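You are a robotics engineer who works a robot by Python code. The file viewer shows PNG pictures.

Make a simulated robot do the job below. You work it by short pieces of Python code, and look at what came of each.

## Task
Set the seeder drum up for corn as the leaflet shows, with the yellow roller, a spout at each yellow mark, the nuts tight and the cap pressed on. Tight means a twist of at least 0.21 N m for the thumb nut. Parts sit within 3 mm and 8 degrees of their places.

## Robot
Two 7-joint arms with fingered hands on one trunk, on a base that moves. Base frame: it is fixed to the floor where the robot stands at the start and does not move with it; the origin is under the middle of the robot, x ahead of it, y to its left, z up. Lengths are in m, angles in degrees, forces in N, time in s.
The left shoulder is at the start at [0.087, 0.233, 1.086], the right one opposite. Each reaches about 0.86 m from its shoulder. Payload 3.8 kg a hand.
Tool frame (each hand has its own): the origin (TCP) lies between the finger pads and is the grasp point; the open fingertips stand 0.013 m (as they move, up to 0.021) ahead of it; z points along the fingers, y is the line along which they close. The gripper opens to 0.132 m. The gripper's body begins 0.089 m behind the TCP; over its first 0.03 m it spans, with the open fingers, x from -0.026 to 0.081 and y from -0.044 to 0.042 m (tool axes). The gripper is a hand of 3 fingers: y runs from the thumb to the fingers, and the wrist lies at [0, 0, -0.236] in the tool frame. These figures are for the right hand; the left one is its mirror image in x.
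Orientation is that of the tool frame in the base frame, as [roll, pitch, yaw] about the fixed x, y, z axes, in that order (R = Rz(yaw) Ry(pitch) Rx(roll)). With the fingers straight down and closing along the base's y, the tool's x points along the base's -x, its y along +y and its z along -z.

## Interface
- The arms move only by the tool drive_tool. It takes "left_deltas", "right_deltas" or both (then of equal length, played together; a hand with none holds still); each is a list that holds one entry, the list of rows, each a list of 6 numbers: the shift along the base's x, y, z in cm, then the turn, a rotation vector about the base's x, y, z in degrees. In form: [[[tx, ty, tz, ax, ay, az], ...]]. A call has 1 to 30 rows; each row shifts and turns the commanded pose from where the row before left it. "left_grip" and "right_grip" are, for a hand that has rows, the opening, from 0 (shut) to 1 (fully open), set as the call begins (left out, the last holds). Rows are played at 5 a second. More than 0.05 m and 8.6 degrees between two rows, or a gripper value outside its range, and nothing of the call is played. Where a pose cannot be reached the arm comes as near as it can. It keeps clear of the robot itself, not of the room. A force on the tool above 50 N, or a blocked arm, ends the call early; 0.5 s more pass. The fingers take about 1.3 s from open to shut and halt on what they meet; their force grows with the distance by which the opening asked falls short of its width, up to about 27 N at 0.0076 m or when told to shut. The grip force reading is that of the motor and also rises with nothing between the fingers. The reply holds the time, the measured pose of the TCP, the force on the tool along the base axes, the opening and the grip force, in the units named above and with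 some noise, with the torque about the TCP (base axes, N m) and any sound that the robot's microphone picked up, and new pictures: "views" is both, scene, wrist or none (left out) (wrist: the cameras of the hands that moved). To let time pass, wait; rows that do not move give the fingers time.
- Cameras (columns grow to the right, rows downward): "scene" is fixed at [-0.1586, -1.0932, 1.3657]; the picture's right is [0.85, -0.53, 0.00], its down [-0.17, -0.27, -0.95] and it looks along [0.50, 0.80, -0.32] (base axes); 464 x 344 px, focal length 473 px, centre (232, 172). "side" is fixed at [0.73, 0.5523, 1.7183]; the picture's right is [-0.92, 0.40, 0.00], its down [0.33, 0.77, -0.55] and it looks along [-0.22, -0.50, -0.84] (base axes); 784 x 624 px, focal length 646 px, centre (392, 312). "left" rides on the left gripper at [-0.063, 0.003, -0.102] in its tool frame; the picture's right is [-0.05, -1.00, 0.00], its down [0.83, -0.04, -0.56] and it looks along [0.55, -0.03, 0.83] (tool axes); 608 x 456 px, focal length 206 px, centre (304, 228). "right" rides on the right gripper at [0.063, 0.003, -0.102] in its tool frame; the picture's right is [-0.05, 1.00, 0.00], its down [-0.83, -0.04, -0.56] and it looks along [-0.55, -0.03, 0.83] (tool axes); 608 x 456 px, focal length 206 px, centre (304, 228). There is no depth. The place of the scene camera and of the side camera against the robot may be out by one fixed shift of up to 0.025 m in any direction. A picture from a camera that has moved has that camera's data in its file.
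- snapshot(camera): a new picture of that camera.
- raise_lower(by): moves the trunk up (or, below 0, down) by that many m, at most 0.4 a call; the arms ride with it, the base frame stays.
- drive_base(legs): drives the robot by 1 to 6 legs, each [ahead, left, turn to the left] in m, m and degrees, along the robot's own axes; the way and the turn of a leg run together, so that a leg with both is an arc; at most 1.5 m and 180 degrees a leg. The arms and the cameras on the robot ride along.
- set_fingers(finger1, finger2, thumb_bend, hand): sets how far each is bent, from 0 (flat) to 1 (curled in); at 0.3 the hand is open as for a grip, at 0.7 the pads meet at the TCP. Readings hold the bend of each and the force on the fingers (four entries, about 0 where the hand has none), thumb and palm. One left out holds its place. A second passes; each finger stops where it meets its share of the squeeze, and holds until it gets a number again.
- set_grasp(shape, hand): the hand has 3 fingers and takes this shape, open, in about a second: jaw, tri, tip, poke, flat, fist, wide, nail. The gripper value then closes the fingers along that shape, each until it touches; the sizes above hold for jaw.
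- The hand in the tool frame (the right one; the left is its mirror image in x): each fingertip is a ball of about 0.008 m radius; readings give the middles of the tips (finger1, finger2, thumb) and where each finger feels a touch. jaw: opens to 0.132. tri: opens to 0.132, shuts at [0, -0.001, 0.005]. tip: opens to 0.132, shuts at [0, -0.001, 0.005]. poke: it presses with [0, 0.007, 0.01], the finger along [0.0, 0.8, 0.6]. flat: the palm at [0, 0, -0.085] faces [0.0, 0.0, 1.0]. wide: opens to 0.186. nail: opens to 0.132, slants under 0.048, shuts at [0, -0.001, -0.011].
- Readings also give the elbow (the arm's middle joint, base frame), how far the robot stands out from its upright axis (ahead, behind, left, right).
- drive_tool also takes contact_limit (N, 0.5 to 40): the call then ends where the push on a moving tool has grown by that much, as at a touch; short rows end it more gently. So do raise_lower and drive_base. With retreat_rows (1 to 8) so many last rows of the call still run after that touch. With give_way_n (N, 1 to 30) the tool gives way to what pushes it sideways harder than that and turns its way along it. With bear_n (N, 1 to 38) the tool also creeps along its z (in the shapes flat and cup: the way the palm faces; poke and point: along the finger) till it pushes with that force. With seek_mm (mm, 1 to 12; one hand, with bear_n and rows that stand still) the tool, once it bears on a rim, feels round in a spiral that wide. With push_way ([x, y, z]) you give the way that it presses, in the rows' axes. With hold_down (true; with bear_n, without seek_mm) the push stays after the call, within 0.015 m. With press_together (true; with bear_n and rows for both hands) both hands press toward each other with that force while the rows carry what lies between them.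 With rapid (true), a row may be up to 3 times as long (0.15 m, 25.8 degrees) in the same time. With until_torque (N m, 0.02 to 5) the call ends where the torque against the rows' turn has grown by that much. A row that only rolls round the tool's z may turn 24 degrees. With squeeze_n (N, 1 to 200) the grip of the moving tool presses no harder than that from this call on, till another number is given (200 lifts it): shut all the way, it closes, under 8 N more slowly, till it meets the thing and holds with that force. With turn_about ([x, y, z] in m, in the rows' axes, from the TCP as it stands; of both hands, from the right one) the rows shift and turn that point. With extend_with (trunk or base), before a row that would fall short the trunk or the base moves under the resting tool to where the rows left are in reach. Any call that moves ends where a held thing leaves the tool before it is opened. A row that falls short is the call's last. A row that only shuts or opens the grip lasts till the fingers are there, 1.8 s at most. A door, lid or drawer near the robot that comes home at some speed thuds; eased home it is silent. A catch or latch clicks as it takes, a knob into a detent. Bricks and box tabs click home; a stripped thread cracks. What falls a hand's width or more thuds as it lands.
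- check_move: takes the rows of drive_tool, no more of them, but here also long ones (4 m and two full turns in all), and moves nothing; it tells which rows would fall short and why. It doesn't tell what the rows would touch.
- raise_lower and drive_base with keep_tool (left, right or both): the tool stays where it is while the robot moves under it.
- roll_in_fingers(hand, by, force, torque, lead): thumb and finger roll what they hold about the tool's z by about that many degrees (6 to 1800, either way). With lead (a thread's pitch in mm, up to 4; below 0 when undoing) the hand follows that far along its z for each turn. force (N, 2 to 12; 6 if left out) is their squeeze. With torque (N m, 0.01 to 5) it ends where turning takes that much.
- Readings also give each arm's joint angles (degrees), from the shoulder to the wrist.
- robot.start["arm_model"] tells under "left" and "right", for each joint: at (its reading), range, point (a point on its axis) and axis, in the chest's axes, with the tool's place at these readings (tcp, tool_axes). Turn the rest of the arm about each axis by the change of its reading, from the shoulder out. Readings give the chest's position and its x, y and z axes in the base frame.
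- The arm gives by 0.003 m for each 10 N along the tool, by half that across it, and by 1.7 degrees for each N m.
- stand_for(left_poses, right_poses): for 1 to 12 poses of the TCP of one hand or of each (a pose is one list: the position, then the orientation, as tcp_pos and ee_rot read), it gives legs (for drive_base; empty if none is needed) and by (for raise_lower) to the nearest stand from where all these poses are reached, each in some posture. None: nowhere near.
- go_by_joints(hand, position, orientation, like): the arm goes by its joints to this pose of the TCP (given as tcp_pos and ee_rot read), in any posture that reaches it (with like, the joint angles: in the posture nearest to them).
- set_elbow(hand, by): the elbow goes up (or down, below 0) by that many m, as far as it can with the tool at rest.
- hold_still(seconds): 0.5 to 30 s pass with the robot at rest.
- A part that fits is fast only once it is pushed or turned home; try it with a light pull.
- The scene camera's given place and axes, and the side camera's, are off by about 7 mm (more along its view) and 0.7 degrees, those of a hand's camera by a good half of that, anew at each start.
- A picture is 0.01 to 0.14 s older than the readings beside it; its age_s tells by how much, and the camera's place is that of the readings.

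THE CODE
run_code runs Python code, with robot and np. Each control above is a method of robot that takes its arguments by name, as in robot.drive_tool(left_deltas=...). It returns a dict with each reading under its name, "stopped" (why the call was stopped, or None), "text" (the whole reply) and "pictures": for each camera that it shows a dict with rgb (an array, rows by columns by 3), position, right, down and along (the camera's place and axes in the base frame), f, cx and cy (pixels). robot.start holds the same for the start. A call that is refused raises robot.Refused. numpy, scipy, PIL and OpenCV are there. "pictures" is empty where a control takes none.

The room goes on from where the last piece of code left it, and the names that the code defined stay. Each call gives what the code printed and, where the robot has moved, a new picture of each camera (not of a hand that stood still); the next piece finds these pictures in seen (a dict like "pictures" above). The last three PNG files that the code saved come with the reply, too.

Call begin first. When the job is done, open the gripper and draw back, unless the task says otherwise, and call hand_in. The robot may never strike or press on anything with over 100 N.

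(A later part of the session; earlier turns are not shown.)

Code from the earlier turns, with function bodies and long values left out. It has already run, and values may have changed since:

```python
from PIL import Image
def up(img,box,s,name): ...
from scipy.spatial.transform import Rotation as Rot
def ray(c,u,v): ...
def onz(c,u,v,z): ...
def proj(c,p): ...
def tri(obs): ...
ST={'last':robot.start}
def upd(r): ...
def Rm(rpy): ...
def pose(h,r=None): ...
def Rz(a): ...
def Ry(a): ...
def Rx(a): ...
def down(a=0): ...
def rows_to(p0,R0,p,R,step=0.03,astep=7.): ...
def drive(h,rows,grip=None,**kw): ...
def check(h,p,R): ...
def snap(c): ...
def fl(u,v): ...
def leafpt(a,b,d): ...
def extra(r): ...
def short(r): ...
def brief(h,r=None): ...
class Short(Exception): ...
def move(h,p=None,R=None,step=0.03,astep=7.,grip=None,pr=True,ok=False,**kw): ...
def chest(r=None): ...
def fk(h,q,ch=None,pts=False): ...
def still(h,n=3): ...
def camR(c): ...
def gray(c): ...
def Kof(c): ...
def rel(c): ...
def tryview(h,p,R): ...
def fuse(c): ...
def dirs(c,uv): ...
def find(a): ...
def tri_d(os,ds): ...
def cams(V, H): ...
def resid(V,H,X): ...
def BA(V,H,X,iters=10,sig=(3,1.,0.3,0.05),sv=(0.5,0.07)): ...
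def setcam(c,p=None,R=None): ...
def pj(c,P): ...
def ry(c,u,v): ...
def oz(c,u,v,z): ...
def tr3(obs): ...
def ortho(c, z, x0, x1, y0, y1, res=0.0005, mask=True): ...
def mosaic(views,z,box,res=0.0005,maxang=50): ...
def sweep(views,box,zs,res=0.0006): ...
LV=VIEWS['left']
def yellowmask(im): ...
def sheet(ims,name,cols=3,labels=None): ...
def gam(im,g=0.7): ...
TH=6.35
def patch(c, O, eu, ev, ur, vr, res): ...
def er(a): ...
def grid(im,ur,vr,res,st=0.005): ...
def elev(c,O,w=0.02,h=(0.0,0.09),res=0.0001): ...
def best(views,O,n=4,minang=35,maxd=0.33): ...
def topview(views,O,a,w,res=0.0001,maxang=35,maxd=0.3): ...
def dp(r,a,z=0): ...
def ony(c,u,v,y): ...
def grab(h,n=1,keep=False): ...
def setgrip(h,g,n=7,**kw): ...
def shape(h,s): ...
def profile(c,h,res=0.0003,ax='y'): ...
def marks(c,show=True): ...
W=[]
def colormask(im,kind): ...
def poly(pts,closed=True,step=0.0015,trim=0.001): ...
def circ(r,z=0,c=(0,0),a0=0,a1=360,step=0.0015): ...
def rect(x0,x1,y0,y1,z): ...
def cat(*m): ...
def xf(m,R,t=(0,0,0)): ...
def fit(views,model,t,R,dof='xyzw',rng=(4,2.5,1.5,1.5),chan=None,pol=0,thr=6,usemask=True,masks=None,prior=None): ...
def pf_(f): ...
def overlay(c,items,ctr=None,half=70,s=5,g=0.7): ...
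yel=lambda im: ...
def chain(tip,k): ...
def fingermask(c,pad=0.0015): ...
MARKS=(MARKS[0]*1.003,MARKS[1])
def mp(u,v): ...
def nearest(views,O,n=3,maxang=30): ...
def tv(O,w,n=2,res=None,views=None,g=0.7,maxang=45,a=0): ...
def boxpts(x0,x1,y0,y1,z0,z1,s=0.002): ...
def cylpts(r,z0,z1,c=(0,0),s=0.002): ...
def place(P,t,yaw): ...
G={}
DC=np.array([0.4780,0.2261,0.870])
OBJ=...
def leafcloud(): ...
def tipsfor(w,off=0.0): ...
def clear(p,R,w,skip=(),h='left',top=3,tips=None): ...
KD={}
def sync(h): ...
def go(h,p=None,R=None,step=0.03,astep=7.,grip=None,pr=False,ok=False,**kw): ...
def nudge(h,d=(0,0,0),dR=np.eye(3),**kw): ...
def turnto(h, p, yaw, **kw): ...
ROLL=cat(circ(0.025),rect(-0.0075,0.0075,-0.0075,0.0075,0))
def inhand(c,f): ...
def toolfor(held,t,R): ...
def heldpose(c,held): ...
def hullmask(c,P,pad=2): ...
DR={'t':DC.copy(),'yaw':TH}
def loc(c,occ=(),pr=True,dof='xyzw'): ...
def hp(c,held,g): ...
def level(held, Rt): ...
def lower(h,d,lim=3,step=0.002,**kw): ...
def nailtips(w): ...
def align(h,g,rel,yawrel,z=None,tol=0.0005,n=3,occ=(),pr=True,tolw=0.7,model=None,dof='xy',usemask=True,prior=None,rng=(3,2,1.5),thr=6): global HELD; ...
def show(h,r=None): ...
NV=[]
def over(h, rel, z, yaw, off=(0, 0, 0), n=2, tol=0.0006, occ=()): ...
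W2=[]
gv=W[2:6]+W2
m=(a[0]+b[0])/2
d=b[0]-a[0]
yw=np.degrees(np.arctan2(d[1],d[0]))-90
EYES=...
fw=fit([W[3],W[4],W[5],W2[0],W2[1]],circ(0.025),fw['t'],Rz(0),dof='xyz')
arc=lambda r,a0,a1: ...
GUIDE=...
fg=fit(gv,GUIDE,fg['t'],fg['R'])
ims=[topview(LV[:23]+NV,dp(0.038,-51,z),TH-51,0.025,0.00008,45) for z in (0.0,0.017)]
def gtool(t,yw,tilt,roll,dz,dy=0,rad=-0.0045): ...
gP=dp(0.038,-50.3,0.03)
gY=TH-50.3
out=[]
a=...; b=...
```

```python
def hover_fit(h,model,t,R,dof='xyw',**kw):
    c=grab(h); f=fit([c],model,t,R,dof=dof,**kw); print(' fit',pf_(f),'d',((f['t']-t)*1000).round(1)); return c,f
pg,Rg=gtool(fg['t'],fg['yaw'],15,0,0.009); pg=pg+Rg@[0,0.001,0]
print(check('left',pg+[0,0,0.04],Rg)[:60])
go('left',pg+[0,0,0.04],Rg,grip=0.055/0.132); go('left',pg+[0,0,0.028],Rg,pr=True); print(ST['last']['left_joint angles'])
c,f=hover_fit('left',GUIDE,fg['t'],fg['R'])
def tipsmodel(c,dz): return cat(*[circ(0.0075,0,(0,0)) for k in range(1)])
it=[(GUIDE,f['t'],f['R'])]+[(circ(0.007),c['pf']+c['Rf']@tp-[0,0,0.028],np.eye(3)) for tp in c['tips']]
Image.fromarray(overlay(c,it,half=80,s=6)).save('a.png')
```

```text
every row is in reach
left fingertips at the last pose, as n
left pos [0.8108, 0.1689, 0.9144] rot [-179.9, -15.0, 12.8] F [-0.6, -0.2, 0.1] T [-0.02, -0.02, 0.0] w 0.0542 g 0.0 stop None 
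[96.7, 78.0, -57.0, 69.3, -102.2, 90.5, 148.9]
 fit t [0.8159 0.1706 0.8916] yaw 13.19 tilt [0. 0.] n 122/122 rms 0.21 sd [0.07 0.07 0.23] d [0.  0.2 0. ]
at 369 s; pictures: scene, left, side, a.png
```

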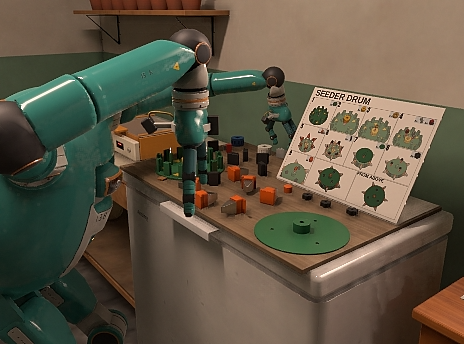

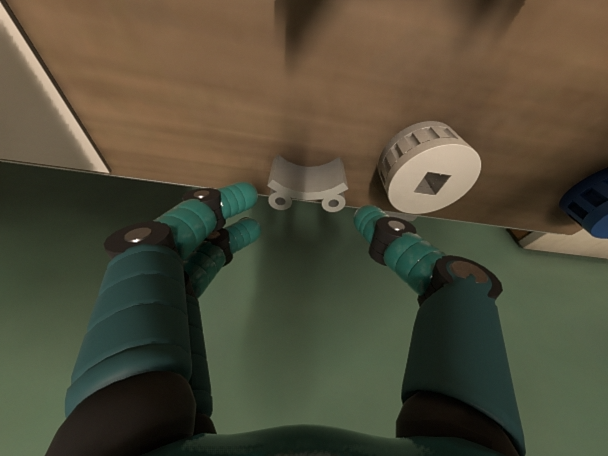

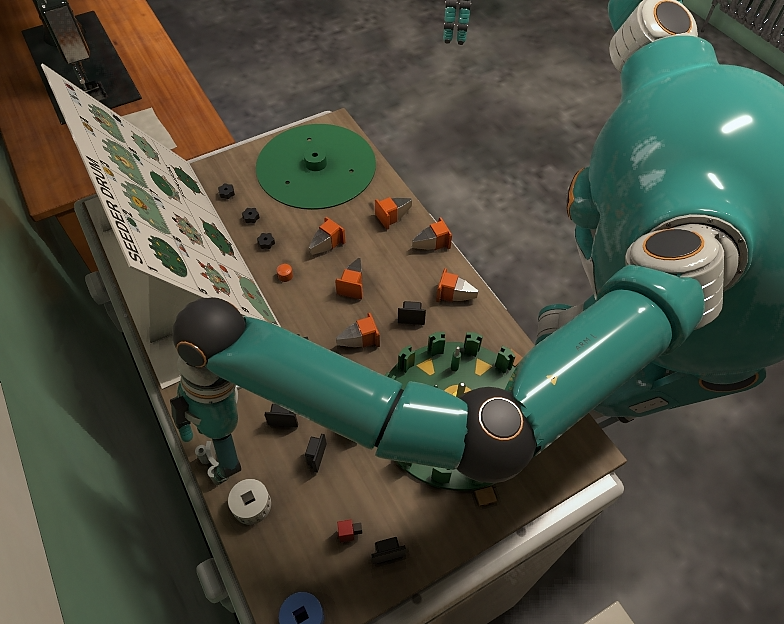

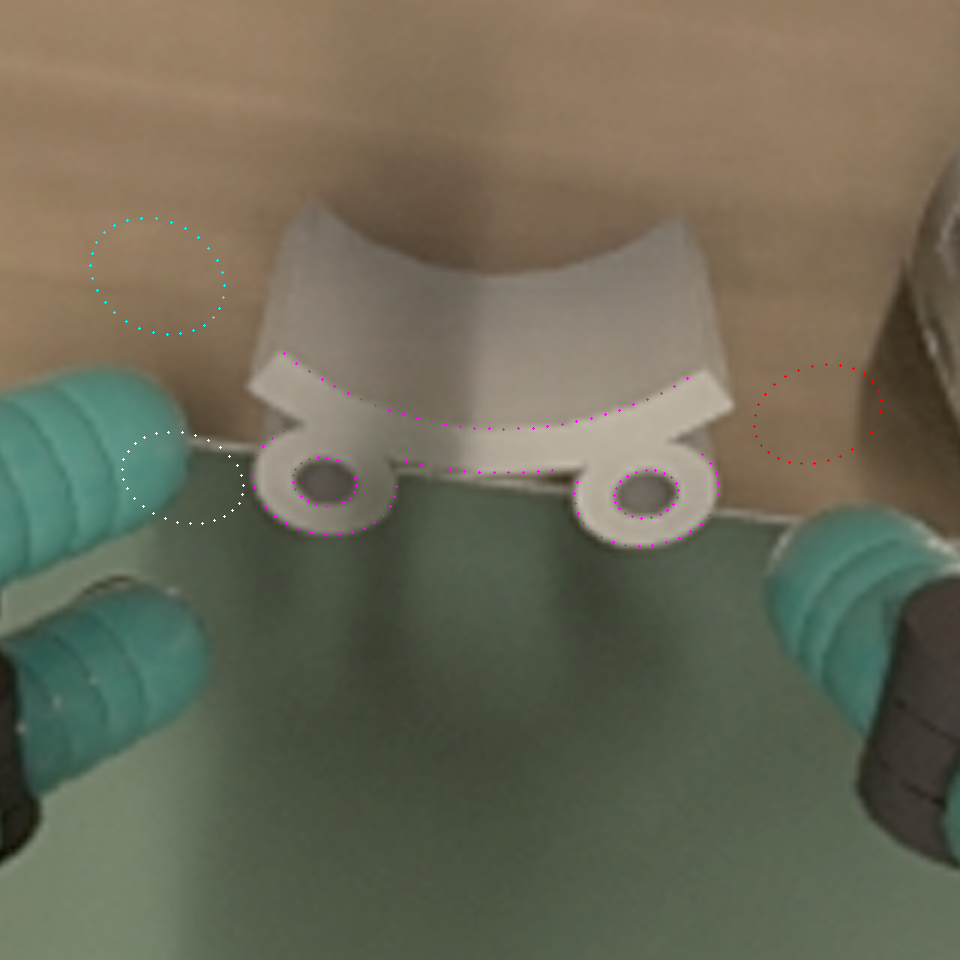

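```python
pg,Rg=gtool(f['t'],f['yaw'],15,0,0.009); pg=pg+Rg@[0,0.0007,0]
nudge('left',pg-c['pf']+[0,0,0.012],step=0.008)
c,f=hover_fit('left',GUIDE,f['t'],f['R']); pg,Rg=gtool(f['t'],f['yaw'],15,0,0.009); pg=pg+Rg@[0,0.0007,0]; print((pg-c['pf'])*1000)
nudge('left',pg-c['pf'],step=0.003,contact_limit=3); show('left')
c,f=hover_fit('left',GUIDE,f['t'],f['R']); pg,Rg=gtool(f['t'],f['yaw'],15,0,0.009); print((pg-c['pf'])*1000)
e=pg-c['pf']
if np.linalg.norm(e)>0.0012: nudge('left',e)
r=drive('left',[[0]*6]*6,0.0,squeeze_n=7); show('left'); print(r.get('left_touch'),r['left_fingertips'],r['left_finger forces'])
c,f=hover_fit('left',GUIDE,f['t'],f['R'],usemask=False); HELD=inhand(c,f); im0=overlay(c,[(GUIDE,f['t'],f['R'])],half=80,s=4)
sheet([im0],'a.png',1)
```

```text
fit t [0.8167 0.1705 0.8916] yaw 13.19 tilt [0. 0.] n 127/127 rms 0.26 sd [0.07 0.08 0.22] d [ 0.7 -0.1  0. ]
[  1.9765   0.3314 -12.8239]
z 0.8867 yaw -167.1 F [0.0, 1.0, 0.0] T [0.02, -0.01, -0.01] w 0.0542 g 0.0 q7 149.3  
 fit t [0.816  0.17   0.8916] yaw 13.26 tilt [0. 0.] n 121/121 rms 0.17 sd [0.06 0.07 0.21] d [-0.7 -0.5  0. ]
[-2.2166  0.5118  0.9437]
z 0.8861 yaw -167.1 F [0.03, -0.15, 0.24] T [-0.01, 0.0, -0.02] w 0.0439 g 7.2 q7 149.6  
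[[-0.0094, 0.0257, 0.0062], [0.0089, 0.0242, 0.0049], [0.0022, -0.0241, 0.0044]] [[-0.0116, 0.0298, 0.0051], [0.0114, 0.0291, 0.0048], [0.0002, -0.0308, 0.0036]] [3.1, 3.2, 0.0, 0.1, 6.3, 0.1]
 fit t [0.8168 0.1719 0.8916] yaw 9.94 tilt [0. 0.] n 127/127 rms 0.20 sd [0.07 0.06 0.22] d [0.8 1.8 0. ]
at 376 s; pictures: scene, left, side, a.png
```

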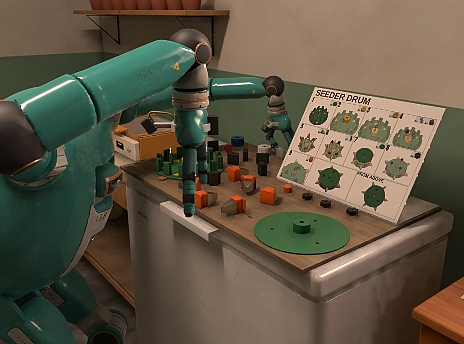

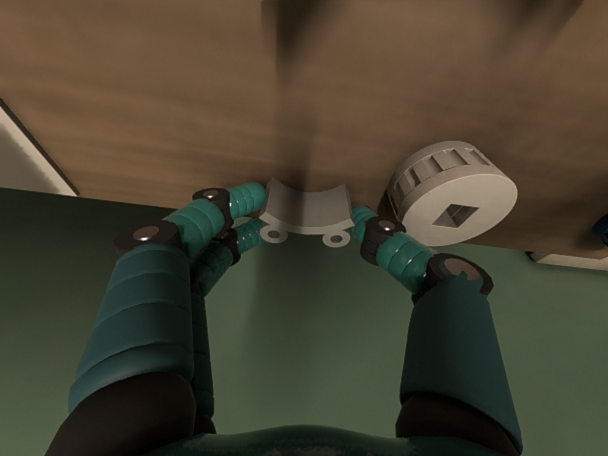

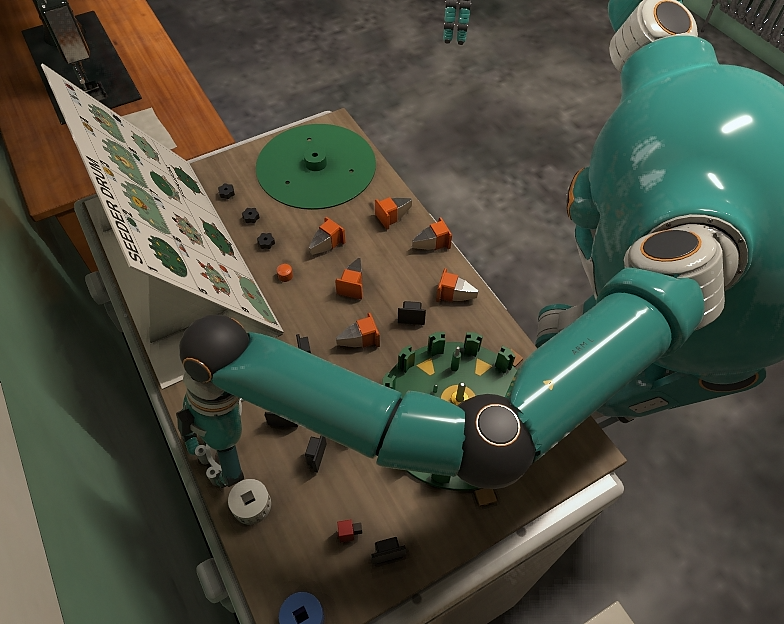

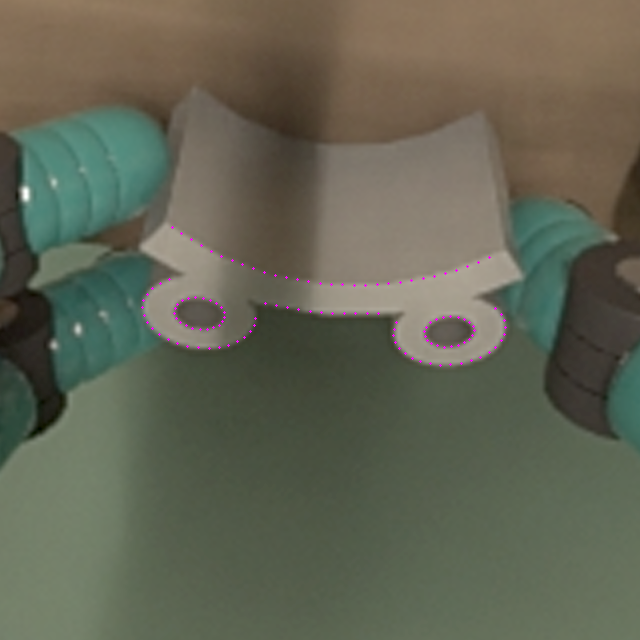

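```python
for hgt in (0.0295,0.03,0.0305):
    M=cat(GUIDE,xf(arc(0.0300,-44,44),np.eye(3),(0,0,-hgt))); ff=fit([c],M,f['t'],f['R'],dof='xyzuvw',usemask=False); print(hgt,pf_(ff))
GUIDE3=cat(GUIDE,xf(arc(0.0300,-44,44),np.eye(3),(0,0,-0.03)))
r=drive('left',[[0]*6]*2,0.0,squeeze_n=10)
nudge('left',[-0.002,0,0.04],step=0.008); show('left')
c=grab('left'); t,R=heldpose(c,HELD); f=fit([c],GUIDE3,t,R,dof='xyzuvw',usemask=False); print(pf_(f),inhand(c,f)[0],HELD[0]); H2=inhand(c,f)
Image.fromarray(overlay(c,[(GUIDE3,f['t'],f['R'])],half=80,s=5)).save('a.png')
pt,Rt=toolfor(H2,dp(0.038,-50.2,0.03),Rz(TH-50.2)); print(pt,Rot.from_matrix(Rt).as_euler('xyz',degrees=True))
for u_ in (0,0.01,0.02,0.03): print(clear(pt+[0,0,u_],Rt,0,['guide'],tips=c['tips']))
print(check('left',pt+[0,0,0.07],Rt)[:300])
```

```text
0.0295 t [0.8165 0.1718 0.8918] yaw 10.19 tilt [-0.  -0.2] n 157/157 rms 0.19 sd [0.24 0.1  0.22 0.55 0.29 0.64]
0.03 t [0.8169 0.1718 0.8915] yaw 10.56 tilt [-0.5 -0.6] n 157/157 rms 0.16 sd [0.23 0.09 0.2  0.5  0.27 0.57]
0.0305 t [0.8171 0.1719 0.8913] yaw 10.72 tilt [-1.  -0.8] n 157/157 rms 0.18 sd [0.23 0.09 0.2  0.48 0.27 0.55]
z 0.9278 yaw -167.1 F [0.1, 0.0, 0.1] T [-0.03, 0.02, -0.01] w 0.0439 g 9.8 q7 148.5  
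t [0.8157 0.1709 0.9332] yaw 10.64 tilt [-0.7 -0.8] n 153/153 rms 0.19 sd [0.23 0.09 0.2  0.51 0.28 0.59] [ 0.0076  0.0001 -0.004 ] [ 0.0075  0.0001 -0.004 ]
[0.5006 0.2041 0.8942] [179.3252 -14.2319 -41.4616]
[(-0.2, 'drum', 'f0.1'), (4.6, 'roller', 'f0.0'), (20.7, 'nut', 'f0.0')]
[(1.4, 'drum', 'f0.1'), (4.6, 'roller', 'f0.0'), (17.7, 'nut', 'f0.0')]
[(2.5, 'drum', 'f0.1'), (6.2, 'roller', 'f0.0'), (17.5, 'nut', 'f0.0')]
[(4.3, 'drum', 'f0.0'), (12.7, 'roller', 'f0.0'), (18.9, 'nut', 'f0.0')]
every row is in reach
left fingertips at the last pose, as now bent (base frame): [[0.473, 0.189, 0.956], [0.491, 0.174, 0.962], [0.521, 0.226, 0.96]]
at 378 s; pictures: scene, left, side, a.png
```

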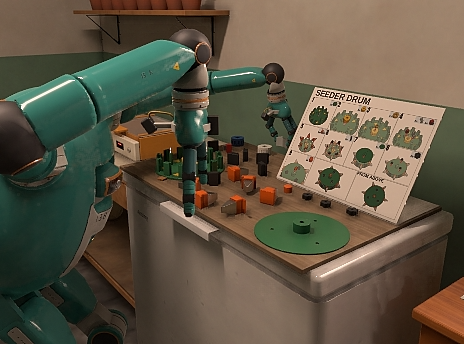

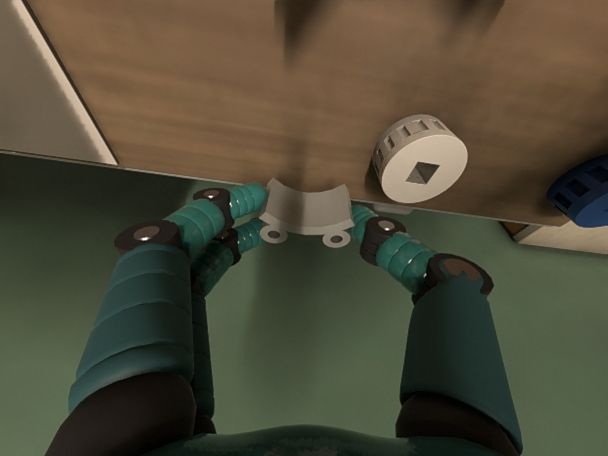

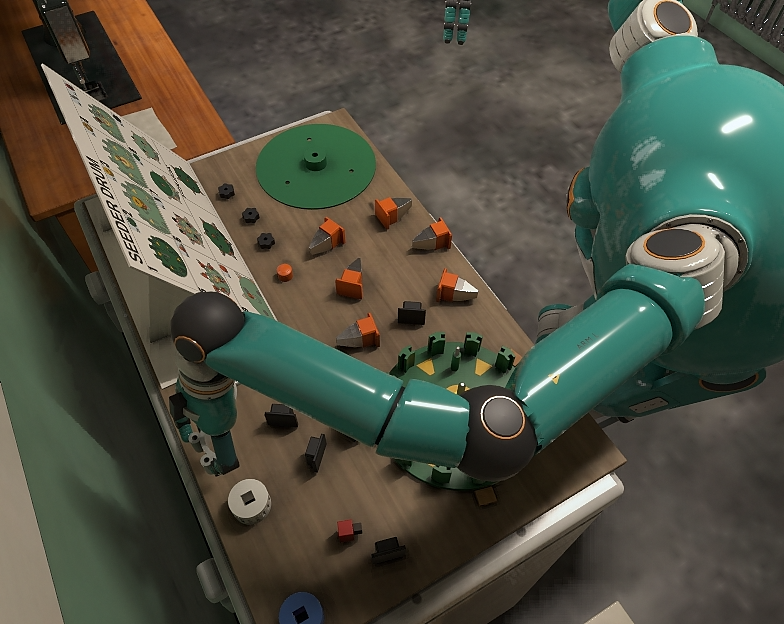

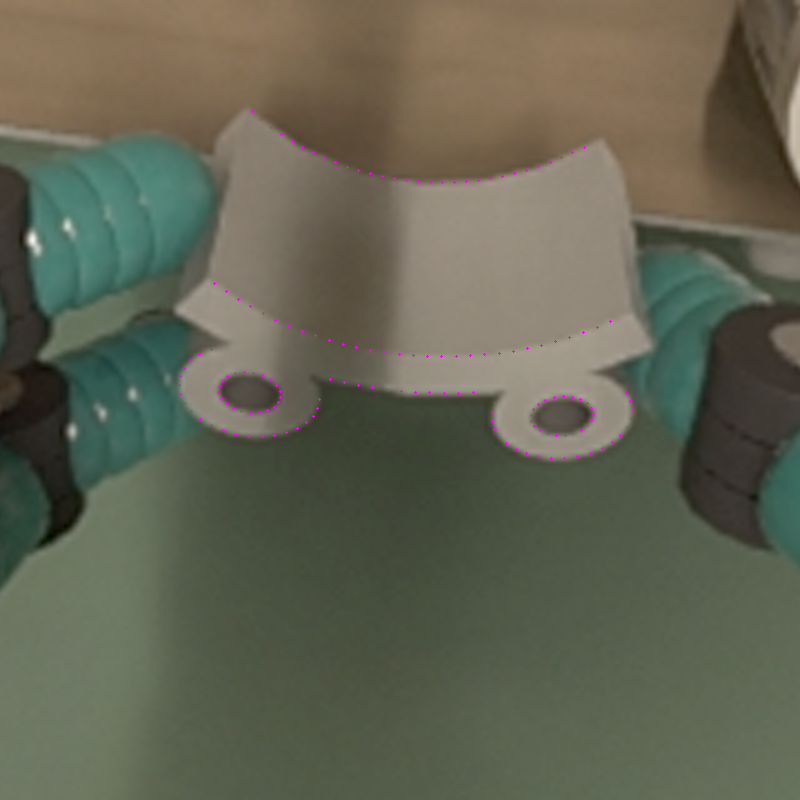

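```python
def blob(c,P,r=0.004):
    im,mk=patch(c,P,er(-90),er(0),(-r,r),(-r,r),0.0001); g=im.astype(float).min(2); 
    if not mk.all() or g.max()<150: return None
    w=np.maximum(g-0.5*(g.max()+np.median(g)),0); ii,jj=np.indices(g.shape)
    Q=np.array(P)+er(-90)*(-r+(w*jj).sum()/w.sum()*0.0001)+er(0)*(r-(w*ii).sum()/w.sum()*0.0001); return pj(c,Q)
fL=fit(LV[:23],MARKS,DC,Rz(TH),chan=yel,pol=-1,thr=12); print(pf_(fL))
PIN=[]
for a in (-25,-75):
    obs=[(c,*b) for c in LV[:23] for b in [blob(c,dp(0.042,a,0.017))] if b is not None and np.linalg.norm(c['C']-DC)<0.28]
    p,e=tr3(obs); q=fL['R'].T@(p-fL['t']); PIN.append(q); print(len(obs),q*1000,np.hypot(*q[:2]),np.degrees(np.arctan2(q[1],q[0])),np.abs(e).mean())
nudge('left',[-0.02,0,0.06]); 
gA=-50.0; grel=0.038*er(gA)
pt,Rt=toolfor(HELD,DR['t']+Rz(DR['yaw'])@grel+[0,0,0.03],Rz(DR['yaw']+gA))
go('left',pt+[0,0,0.095],Rt); go('left',pt+[0,0,0.05],Rt,step=0.015,pr=True); print(ST['last']['left_joint angles'])
c,fd,e=align('left','guide',grel,gA,model=GUIDE3,dof='xyw',usemask=False,n=1)
t,R=heldpose(c,HELD)
Image.fromarray(overlay(c,[(GUIDE3,t,R),(MARKS,fd['t'],fd['R'])],half=130,s=4)).save('a.png')
```

```text
t [0.4779 0.2261 0.87  ] yaw 6.35 tilt [0. 0.] n 6090/6161 rms 0.23 sd [0.01 0.01 0.03 0.01]
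18 [ 37.5923 -17.7596  16.6024] 0.04157625312522356 -25.28731369675959 0.17222222222222225
19 [ 10.4227 -40.6349  16.637 ] 0.04195025612964677 -75.61400934737708 0.15526315789473683
left pos [0.5014, 0.2038, 0.9438] rot [-180.0, -15.1, -40.6] F [-0.2, -0.5, -0.7] T [-0.01, -0.02, -0.02] w 0.0439 g 9.9 stop None {'left_touch': [[-0.0091, 0.025, 0.0058], [0.0101, 0.0242, 0.0049], [0.0015, -0.0242, 0.0043]]}
[93.1, 127.9, -56.5, 143.0, -73.0, 68.1, 125.7]
 align e [-1.1  0.4  0. ] rot [0.  0.1 0. ] h 79.7 drum [0.2 0.4 0.2] 6.26 145 F [-0.09, 0.46, -0.35] held [ 8.1  0.1 -3.8] 148/151
 align e [0.  0.3 0. ] rot [ 0.1  0.1 -0.5] h 79.8 drum [ 0.7  0.5 -0.1] 6.32 145 F [0.25, 0.08, 0.07] held [ 8.1 -0.5 -3.9] 128/145
at 384 s; pictures: scene, left, side, a.png
```

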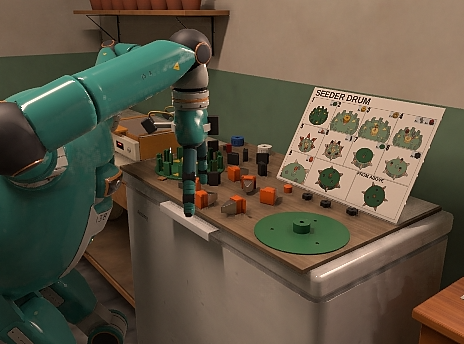

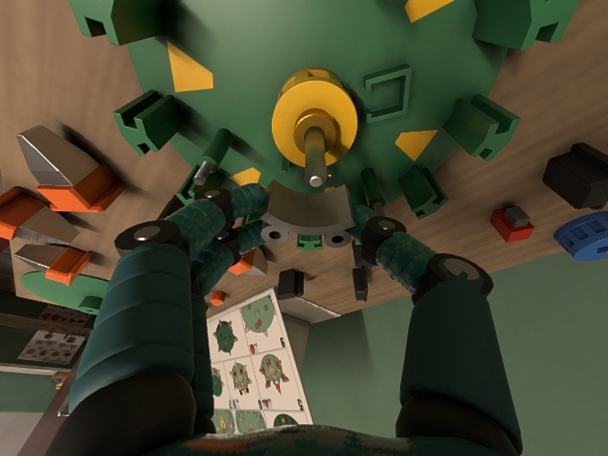

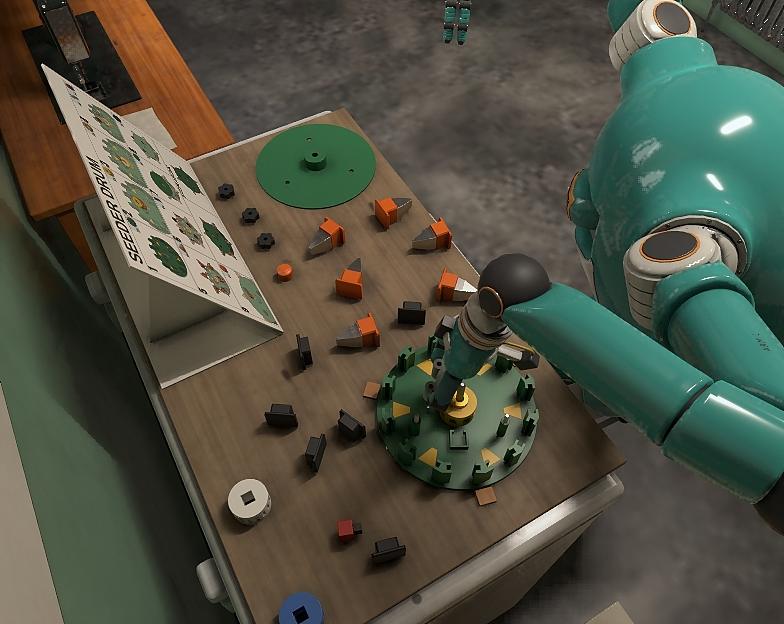

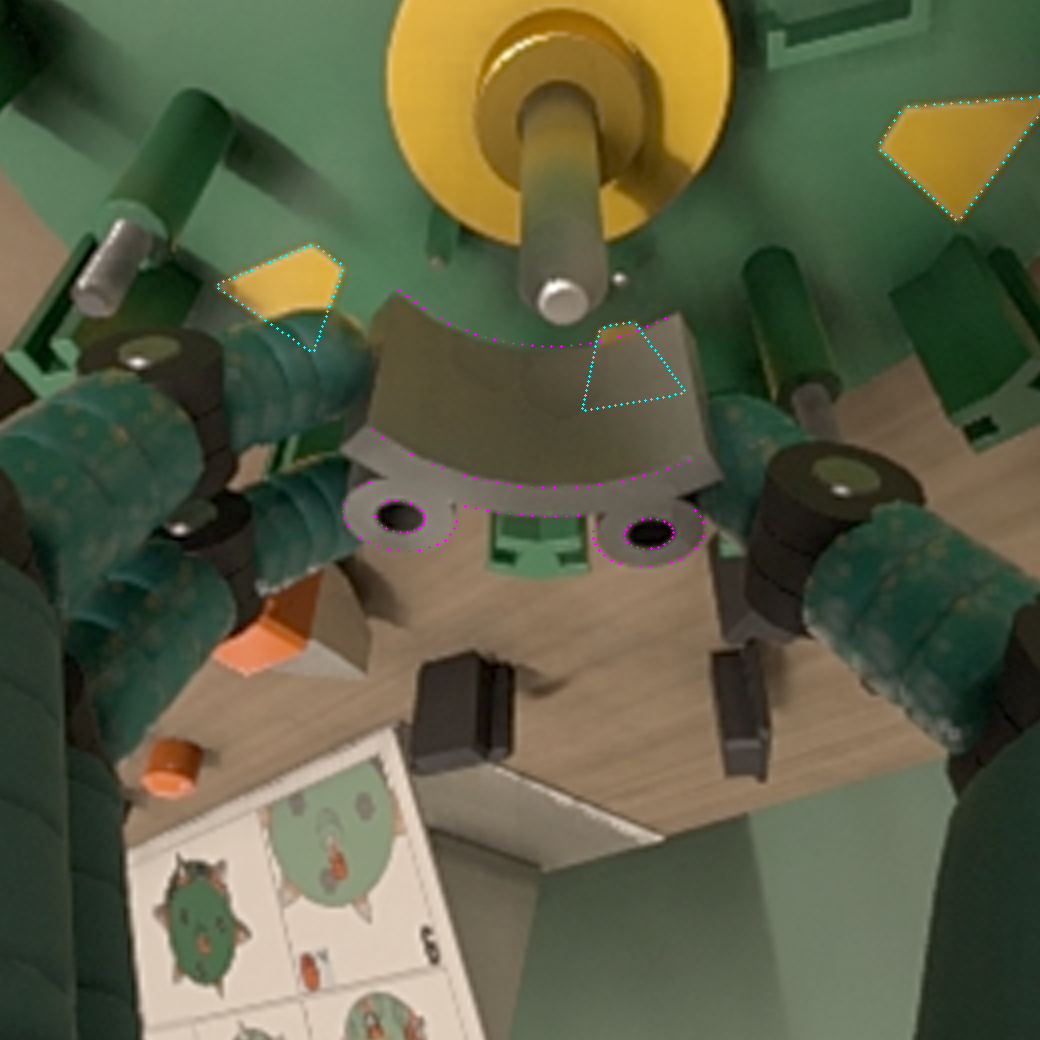

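```python
def base_to(x,y,hd,turnfirst=True):
    x0,y0,h0=ST['last']['robot x, y, heading']
    d=Rz(-(hd if turnfirst else h0))@[x-x0,y-y0,0]
    legs=[[0,0,hd-h0],[float(d[0]),float(d[1]),0]] if turnfirst else [[float(d[0]),float(d[1]),0],[0,0,hd-h0]]
    legs=[l for l in legs if abs(l[2])>0.5 or np.hypot(*l[:2])>0.003]
    r=upd(robot.drive_base(legs=legs)); print(r['robot x, y, heading'],r['stopped'],extra(r)); sync('left');sync('right'); return r
nudge('left',[0.005,-0.005,0.07],step=0.015)
base_to(0.0,0.0,-10); brief('left')
gA=-50.3; grel=0.0379*er(gA)
pt,Rt=toolfor(HELD,DR['t']+Rz(DR['yaw'])@grel+[0,0,0.03],Rz(DR['yaw']+gA))
go('left',pt+[0,0,0.11],Rt); go('left',pt+[0,0,0.05],Rt,step=0.015,pr=True); print(ST['last']['left_joint angles'])
c,fd,e=align('left','guide',grel,gA,model=GUIDE3,dof='xyw',usemask=False,n=1)
```

```text
[-0.0022, 0.0029, -10.3] None {'left_touch': [[-0.0078, 0.0254, 0.0062], [0.0097, 0.024, 0.0053], [0.0015, -0.025, 0.0043]]}
left pos [0.4086, 0.2757, 1.0148] rot [-179.9, -15.1, -18.6] F [-0.5, 0.3, -0.1] T [-0.01, -0.02, 0.0] w 0.0425 g 10.4 stop None {'left_touch': [[-0.0078, 0.0254, 0.0062], [0.0097, 0.024, 0.0053], [0.0015, -0.025, 0.0043]]}
left pos [0.4982, 0.2047, 0.9424] rot [179.6, -15.2, -41.3] F [-0.6, -0.1, -0.3] T [0.03, -0.03, -0.03] w 0.0426 g 9.8 stop None {'left_touch': [[-0.0077, 0.0248, 0.0062], [0.0107, 0.0237, 0.0048], [0.0014, -0.024, 0.0035]]}
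[89.3, 99.2, -47.7, 124.1, -78.6, 79.1, 110.2]
 align e [1. 0. 0.] rot [ 0.3 -0.1  0.3] h 78.3 drum [ 0.6 -0.1  0.1] 6.33 141 F [0.02, 0.41, -0.6] held [ 7.8 -0.  -3.9] 126/147
 align e [-0.5 -0.3  0. ] rot [ 0.4 -0.1  0.3] h 78.3 drum [-0.8  0.8  0.2] 6.36 142 F [0.14, 0.35, -0.03] held [ 7.9 -0.  -3.9] 126/149
at 393 s; pictures: scene, right, side
```

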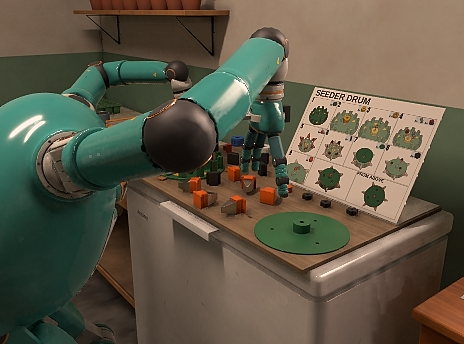

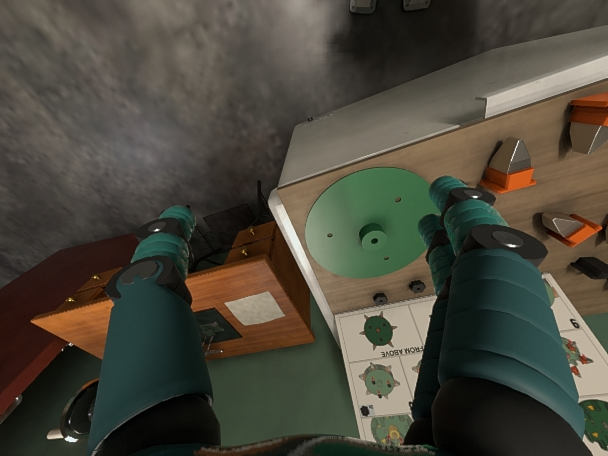

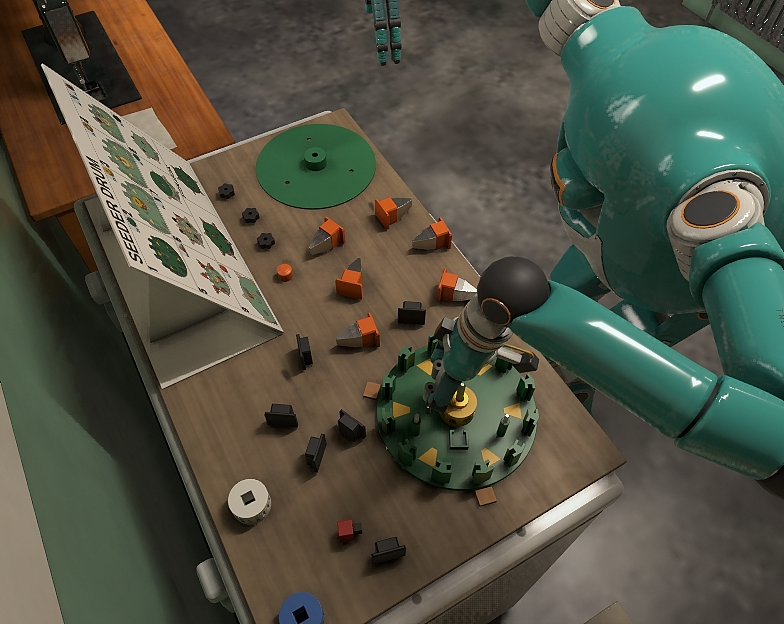

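```python
print(ST['last']['left_elbow'])
r=lower('left',0.027,lim=3,step=0.003); show('left')
c,fd,e=align('left','guide',grel,gA,model=GUIDE3,dof='xyw',usemask=False,n=4,tolw=0.6)
r=lower('left',0.011,lim=3,step=0.001); show('left')
c,fd,e=align('left','guide',grel,gA,model=GUIDE3,dof='xyw',usemask=False,n=0)
t,R=heldpose(c,HELD)
Image.fromarray(overlay(c,[(GUIDE3,t,R),(MARKS,fd['t'],fd['R'])],half=130,s=4)).save('a.png')
```

```text
[0.2888, 0.4941, 1.1449]
z 0.9174 yaw 138.6 F [-1.3, -0.6, -0.5] T [0.02, -0.02, -0.05] w 0.0427 g 9.5 q7 110.6  
 align e [-0.5  0.1  0. ] rot [ 0.4 -0.2  0.4] h 52.6 drum [-0.   0.3  0.2] 6.38 116 F [0.35, -0.3, -0.04] held [ 7.8 -0.1 -3.9] 127/139
 align e [-0.6  0.2  0. ] rot [-0.1  0.3 -0.1] h 51.7 drum [-0.2 -0.2  0.7] 6.32 117 F [0.03, 0.33, -0.51] held [ 7.9 -0.1 -3.9] 125/140
 align e [ 0.3 -0.4  0. ] rot [-0.1  0.2 -0.3] h 51.6 drum [ 0.4 -0.4  0.2] 6.3 119 F [-0.01, 0.18, -0.07] held [ 7.8 -0.1 -3.9] 112/118
z 0.9048 yaw 138.9 F [0.0, 0.6, 0.2] T [0.0, -0.01, -0.03] w 0.0427 g 9.4 q7 111.8  
 align e [ 0.5 -0.4  0. ] rot [-0.1  0.3 -0.3] h 40.8 drum [-0.2 -0.2 -0.1] 6.32 120 F [-0.25, -0.15, -0.22] held [ 7.9 -0.2 -3.9] 99/107
at 401 s; pictures: scene, left, side, a.png
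```

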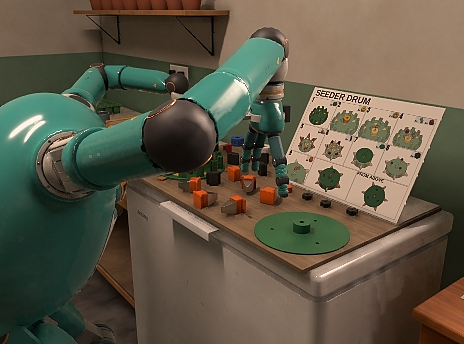

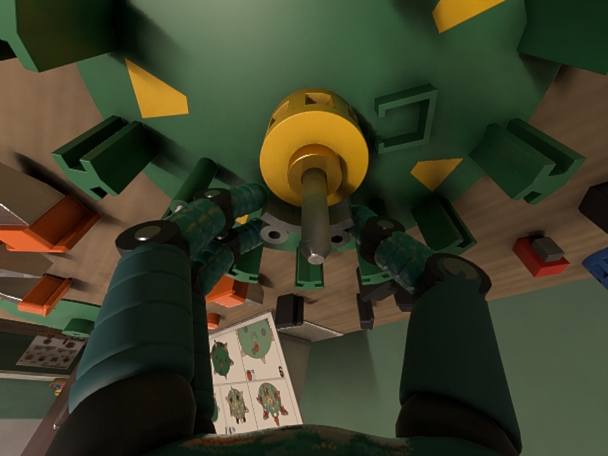

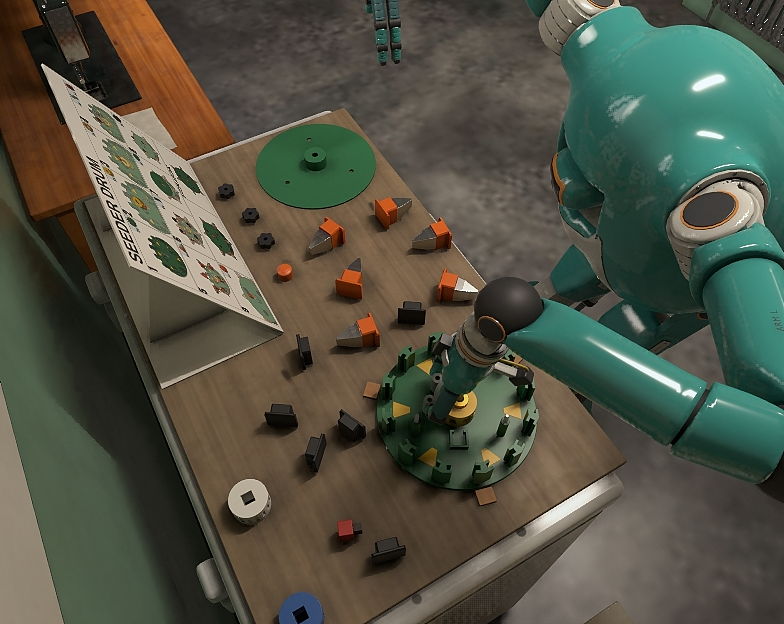

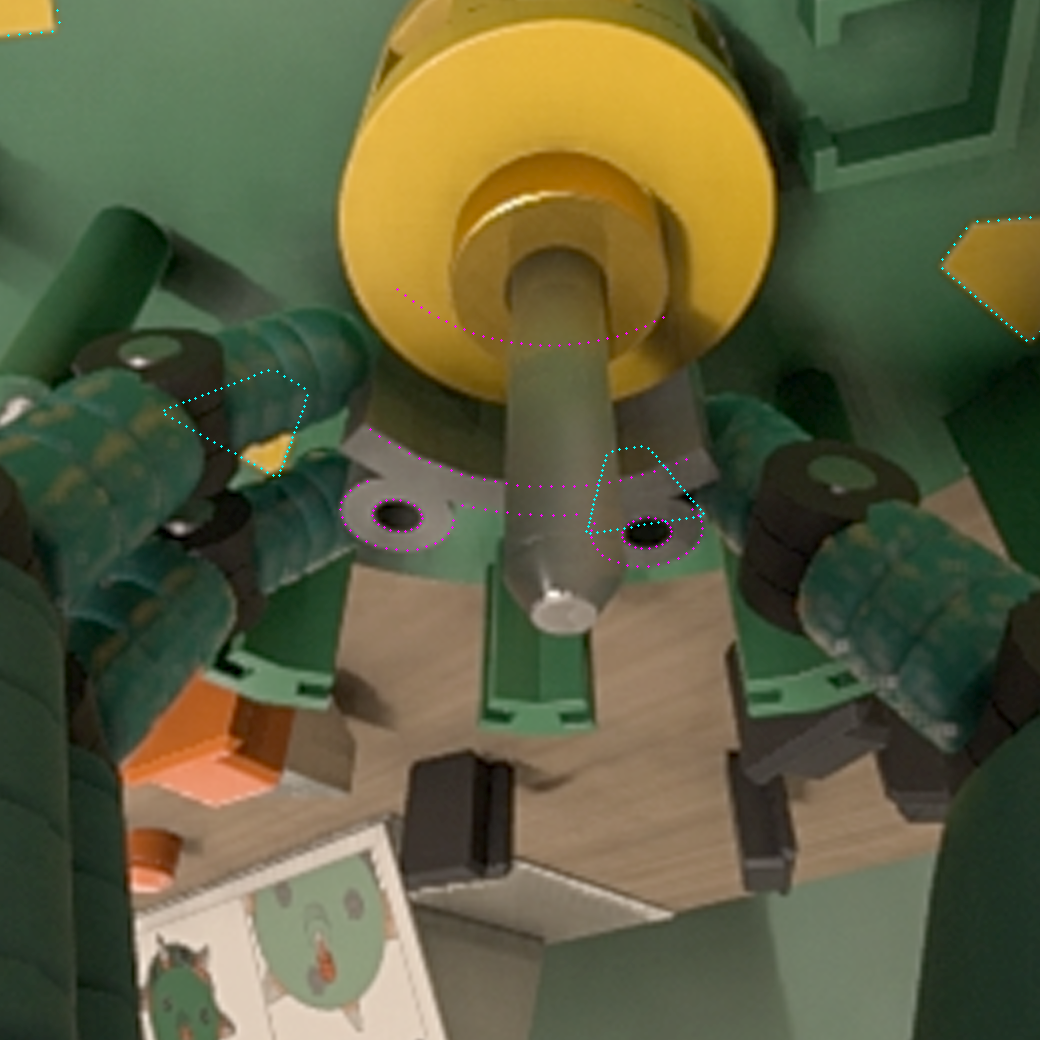

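```python
r=lower('left',0.013,lim=4,step=0.001); show('left')
c,fd,e=align('left','guide',grel,gA,model=GUIDE,dof='xyw',usemask=False,n=0); print(ST['last']['left_finger forces'])
if heldpose(c,HELD)[0][2]-fd['t'][2]<0.0315:
    r=setgrip('left',0.0505/0.132,3); show('left'); print(r['left_finger forces'],r.get('left_touch'))
    nudge('left',[0,0,0.03],step=0.005,contact_limit=5); show('left')
    nudge('left',[0,0,0.05],step=0.012)
    c=grab('left'); fd=loc(c); f=fit([c],GUIDE,fd['t']+fd['R']@grel+[0,0,0.03],fd['R']@Rz(gA),dof='xyzw'); print(pf_(f),fd['R'].T@(f['t']-fd['t'])*1000,grel*1000)
    Image.fromarray(overlay(c,[(GUIDE,f['t'],f['R'])],half=80,s=6)).save('a.png')
```

```text
z 0.8937 yaw 138.9 F [0.1, 0.3, 2.6] T [-0.01, 0.04, -0.01] w 0.0423 g 10.0 q7 112.2  
 align e [0.1 0.2 0. ] rot [-0.1  0.3 -0.8] h 29.4 drum [-0.5  0.  -0.2] 6.33 122 F [0.62, -0.43, 2.3] held [ 8.3 -0.3 -3.8] 95/98
[3.9, 5.5, 0.1, 0.0, 10.0, 0.1]
z 0.8930 yaw 138.9 F [0.66, -0.25, 0.69] T [0.0, -0.02, -0.01] w 0.0496 g 0.2 q7 112.2  
[0.0, 0.1, 0.0, 0.0, 0.0, 0.0] None
z 0.9225 yaw 138.9 F [0.4, 0.7, -0.1] T [-0.02, 0.02, -0.03] w 0.0496 g 0.0 q7 111.2  
 drum d [-0.1 -0.2  0.2] yaw 6.33 n 227 / 232 sd [0.06 0.07 0.14 0.03]
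t [0.5047 0.1997 0.8998] yaw -43.03 tilt [0. 0.] n 122/127 rms 0.26 sd [0.32 0.26 0.66 0.27] [ 24.2031 -29.0104  29.586 ] [ 24.2093 -29.1602   0.    ]
at 409 s; pictures: scene, left, side, a.png
```

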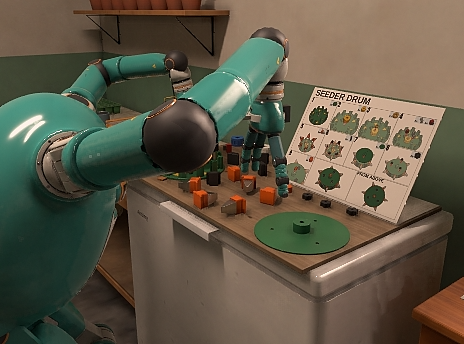

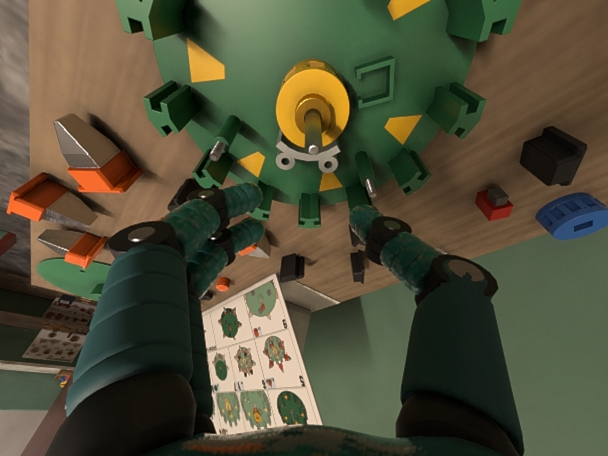

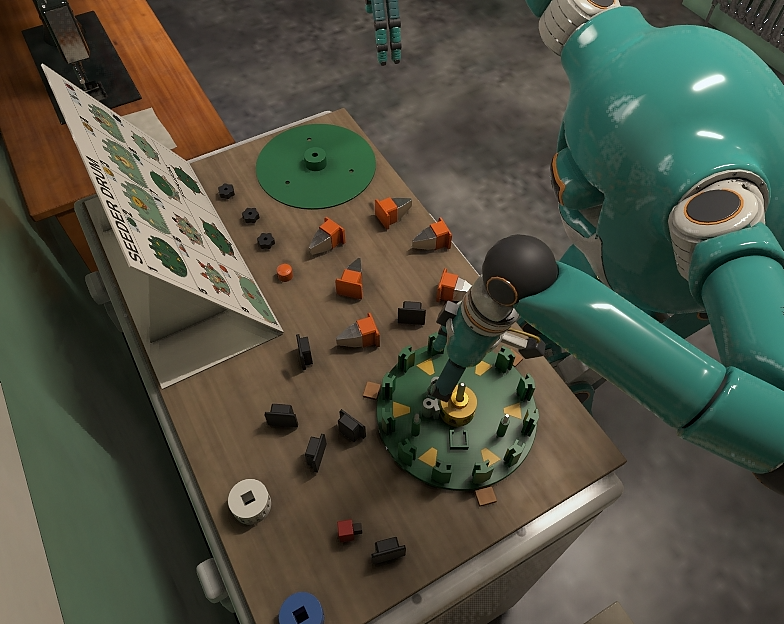

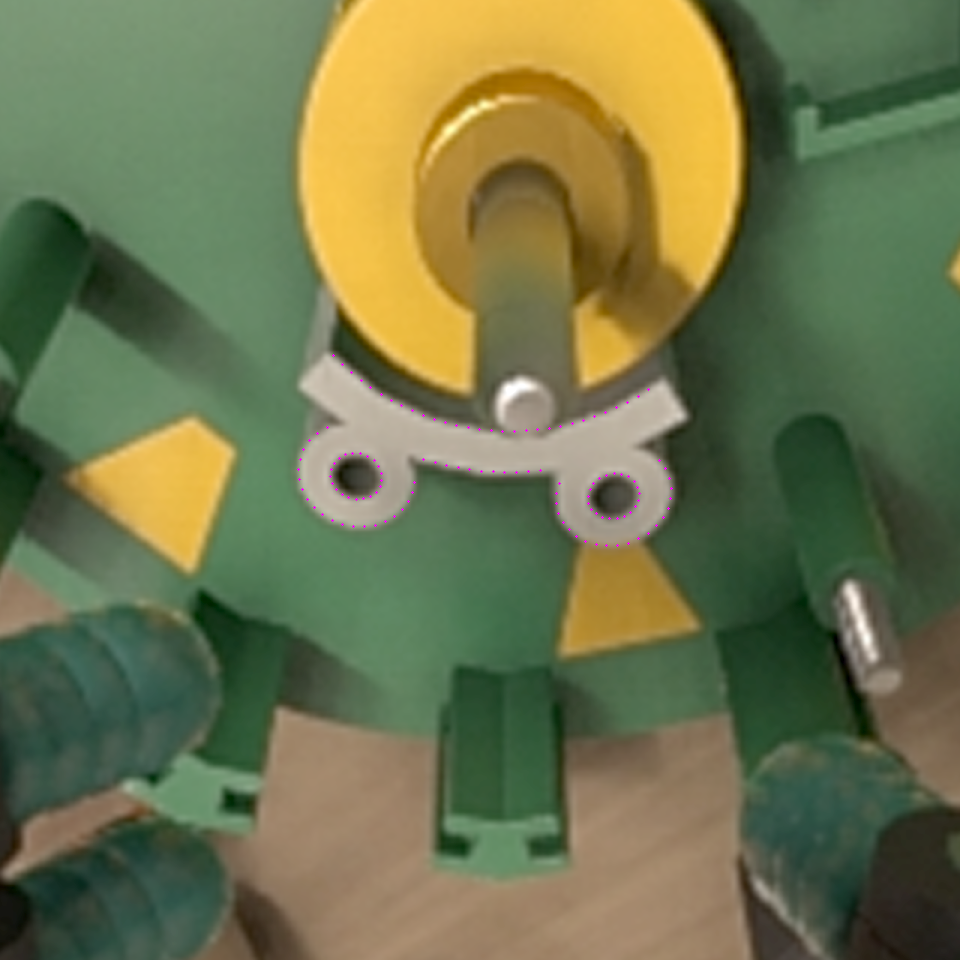

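```python
OBJ['guide']=('guide',f['t'],f['yaw'])
G['brush']=np.vstack([boxpts(-0.009,0.009,-0.009,0.009,-0.034,0),boxpts(0.009,0.02,-0.005,0.005,-0.026,-0.006)]); KD.pop('brush',None)
bt=OBJ['brush'][1].copy(); by=OBJ['brush'][2]
print(clear(bt+[0,0,-0.004],down(by-180),0.03,['brush']),clear(dp(0.0457,60,0.03),down(TH+60),0.022,['brush']))
nudge('left',[0,0,0.02]); go('left',[0.55,0.25,1.0],down(90)); turnto('left',bt+[0,0,0.06],by-180,grip=0.03/0.132); go('left',bt+[0,0,0.028],pr=True); print(ST['last']['left_joint angles'])
BR=rect(-0.009,0.009,-0.009,0.009,0)
c,f=hover_fit('left',BR,bt,Rz(by))
vs=W[:3]+[W[5],c]; print(pf_(fit(vs,BR,bt,Rz(by))))
BRB=cat(BR,poly([(-0.009,-0.009,0),(-0.009,-0.009,-0.034),(-0.009,0.009,-0.034),(-0.009,0.009,0)],closed=False))
Image.fromarray(overlay(c,[(BRB,f['t'],f['R'])],half=50,s=8)).save('a.png')
```

```text
[(5.1, 'b0', 'f1.0'), (41.4, 'blue', 'f0.1'), (45.7, 'b1', 'f2.1')] [(2.4, 'drum', 'f1.1'), (5.1, 'roller', 'f1.0'), (18.5, 'nut', 'f1.0')]
left pos [0.6811, 0.3229, 0.9233] rot [-179.7, 0.0, 166.5] F [-0.1, -0.5, -0.4] T [0.02, -0.02, 0.0] w 0.0294 g 0.0 stop None 
[101.4, 72.1, -57.2, 58.0, -92.4, 100.9, -83.5]
 fit t [0.6818 0.3222 0.896 ] yaw 165.52 tilt [0. 0.] n 22/29 rms 0.17 sd [0.13 0.16 1.14] d [1.2 0.8 0. ]
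t [0.6793 0.3214 0.8937] yaw 166.59 tilt [0. 0.] n 104/138 rms 0.29 sd [0.07 0.07 0.21 0.54]
at 417 s; pictures: scene, left, side, a.png
```

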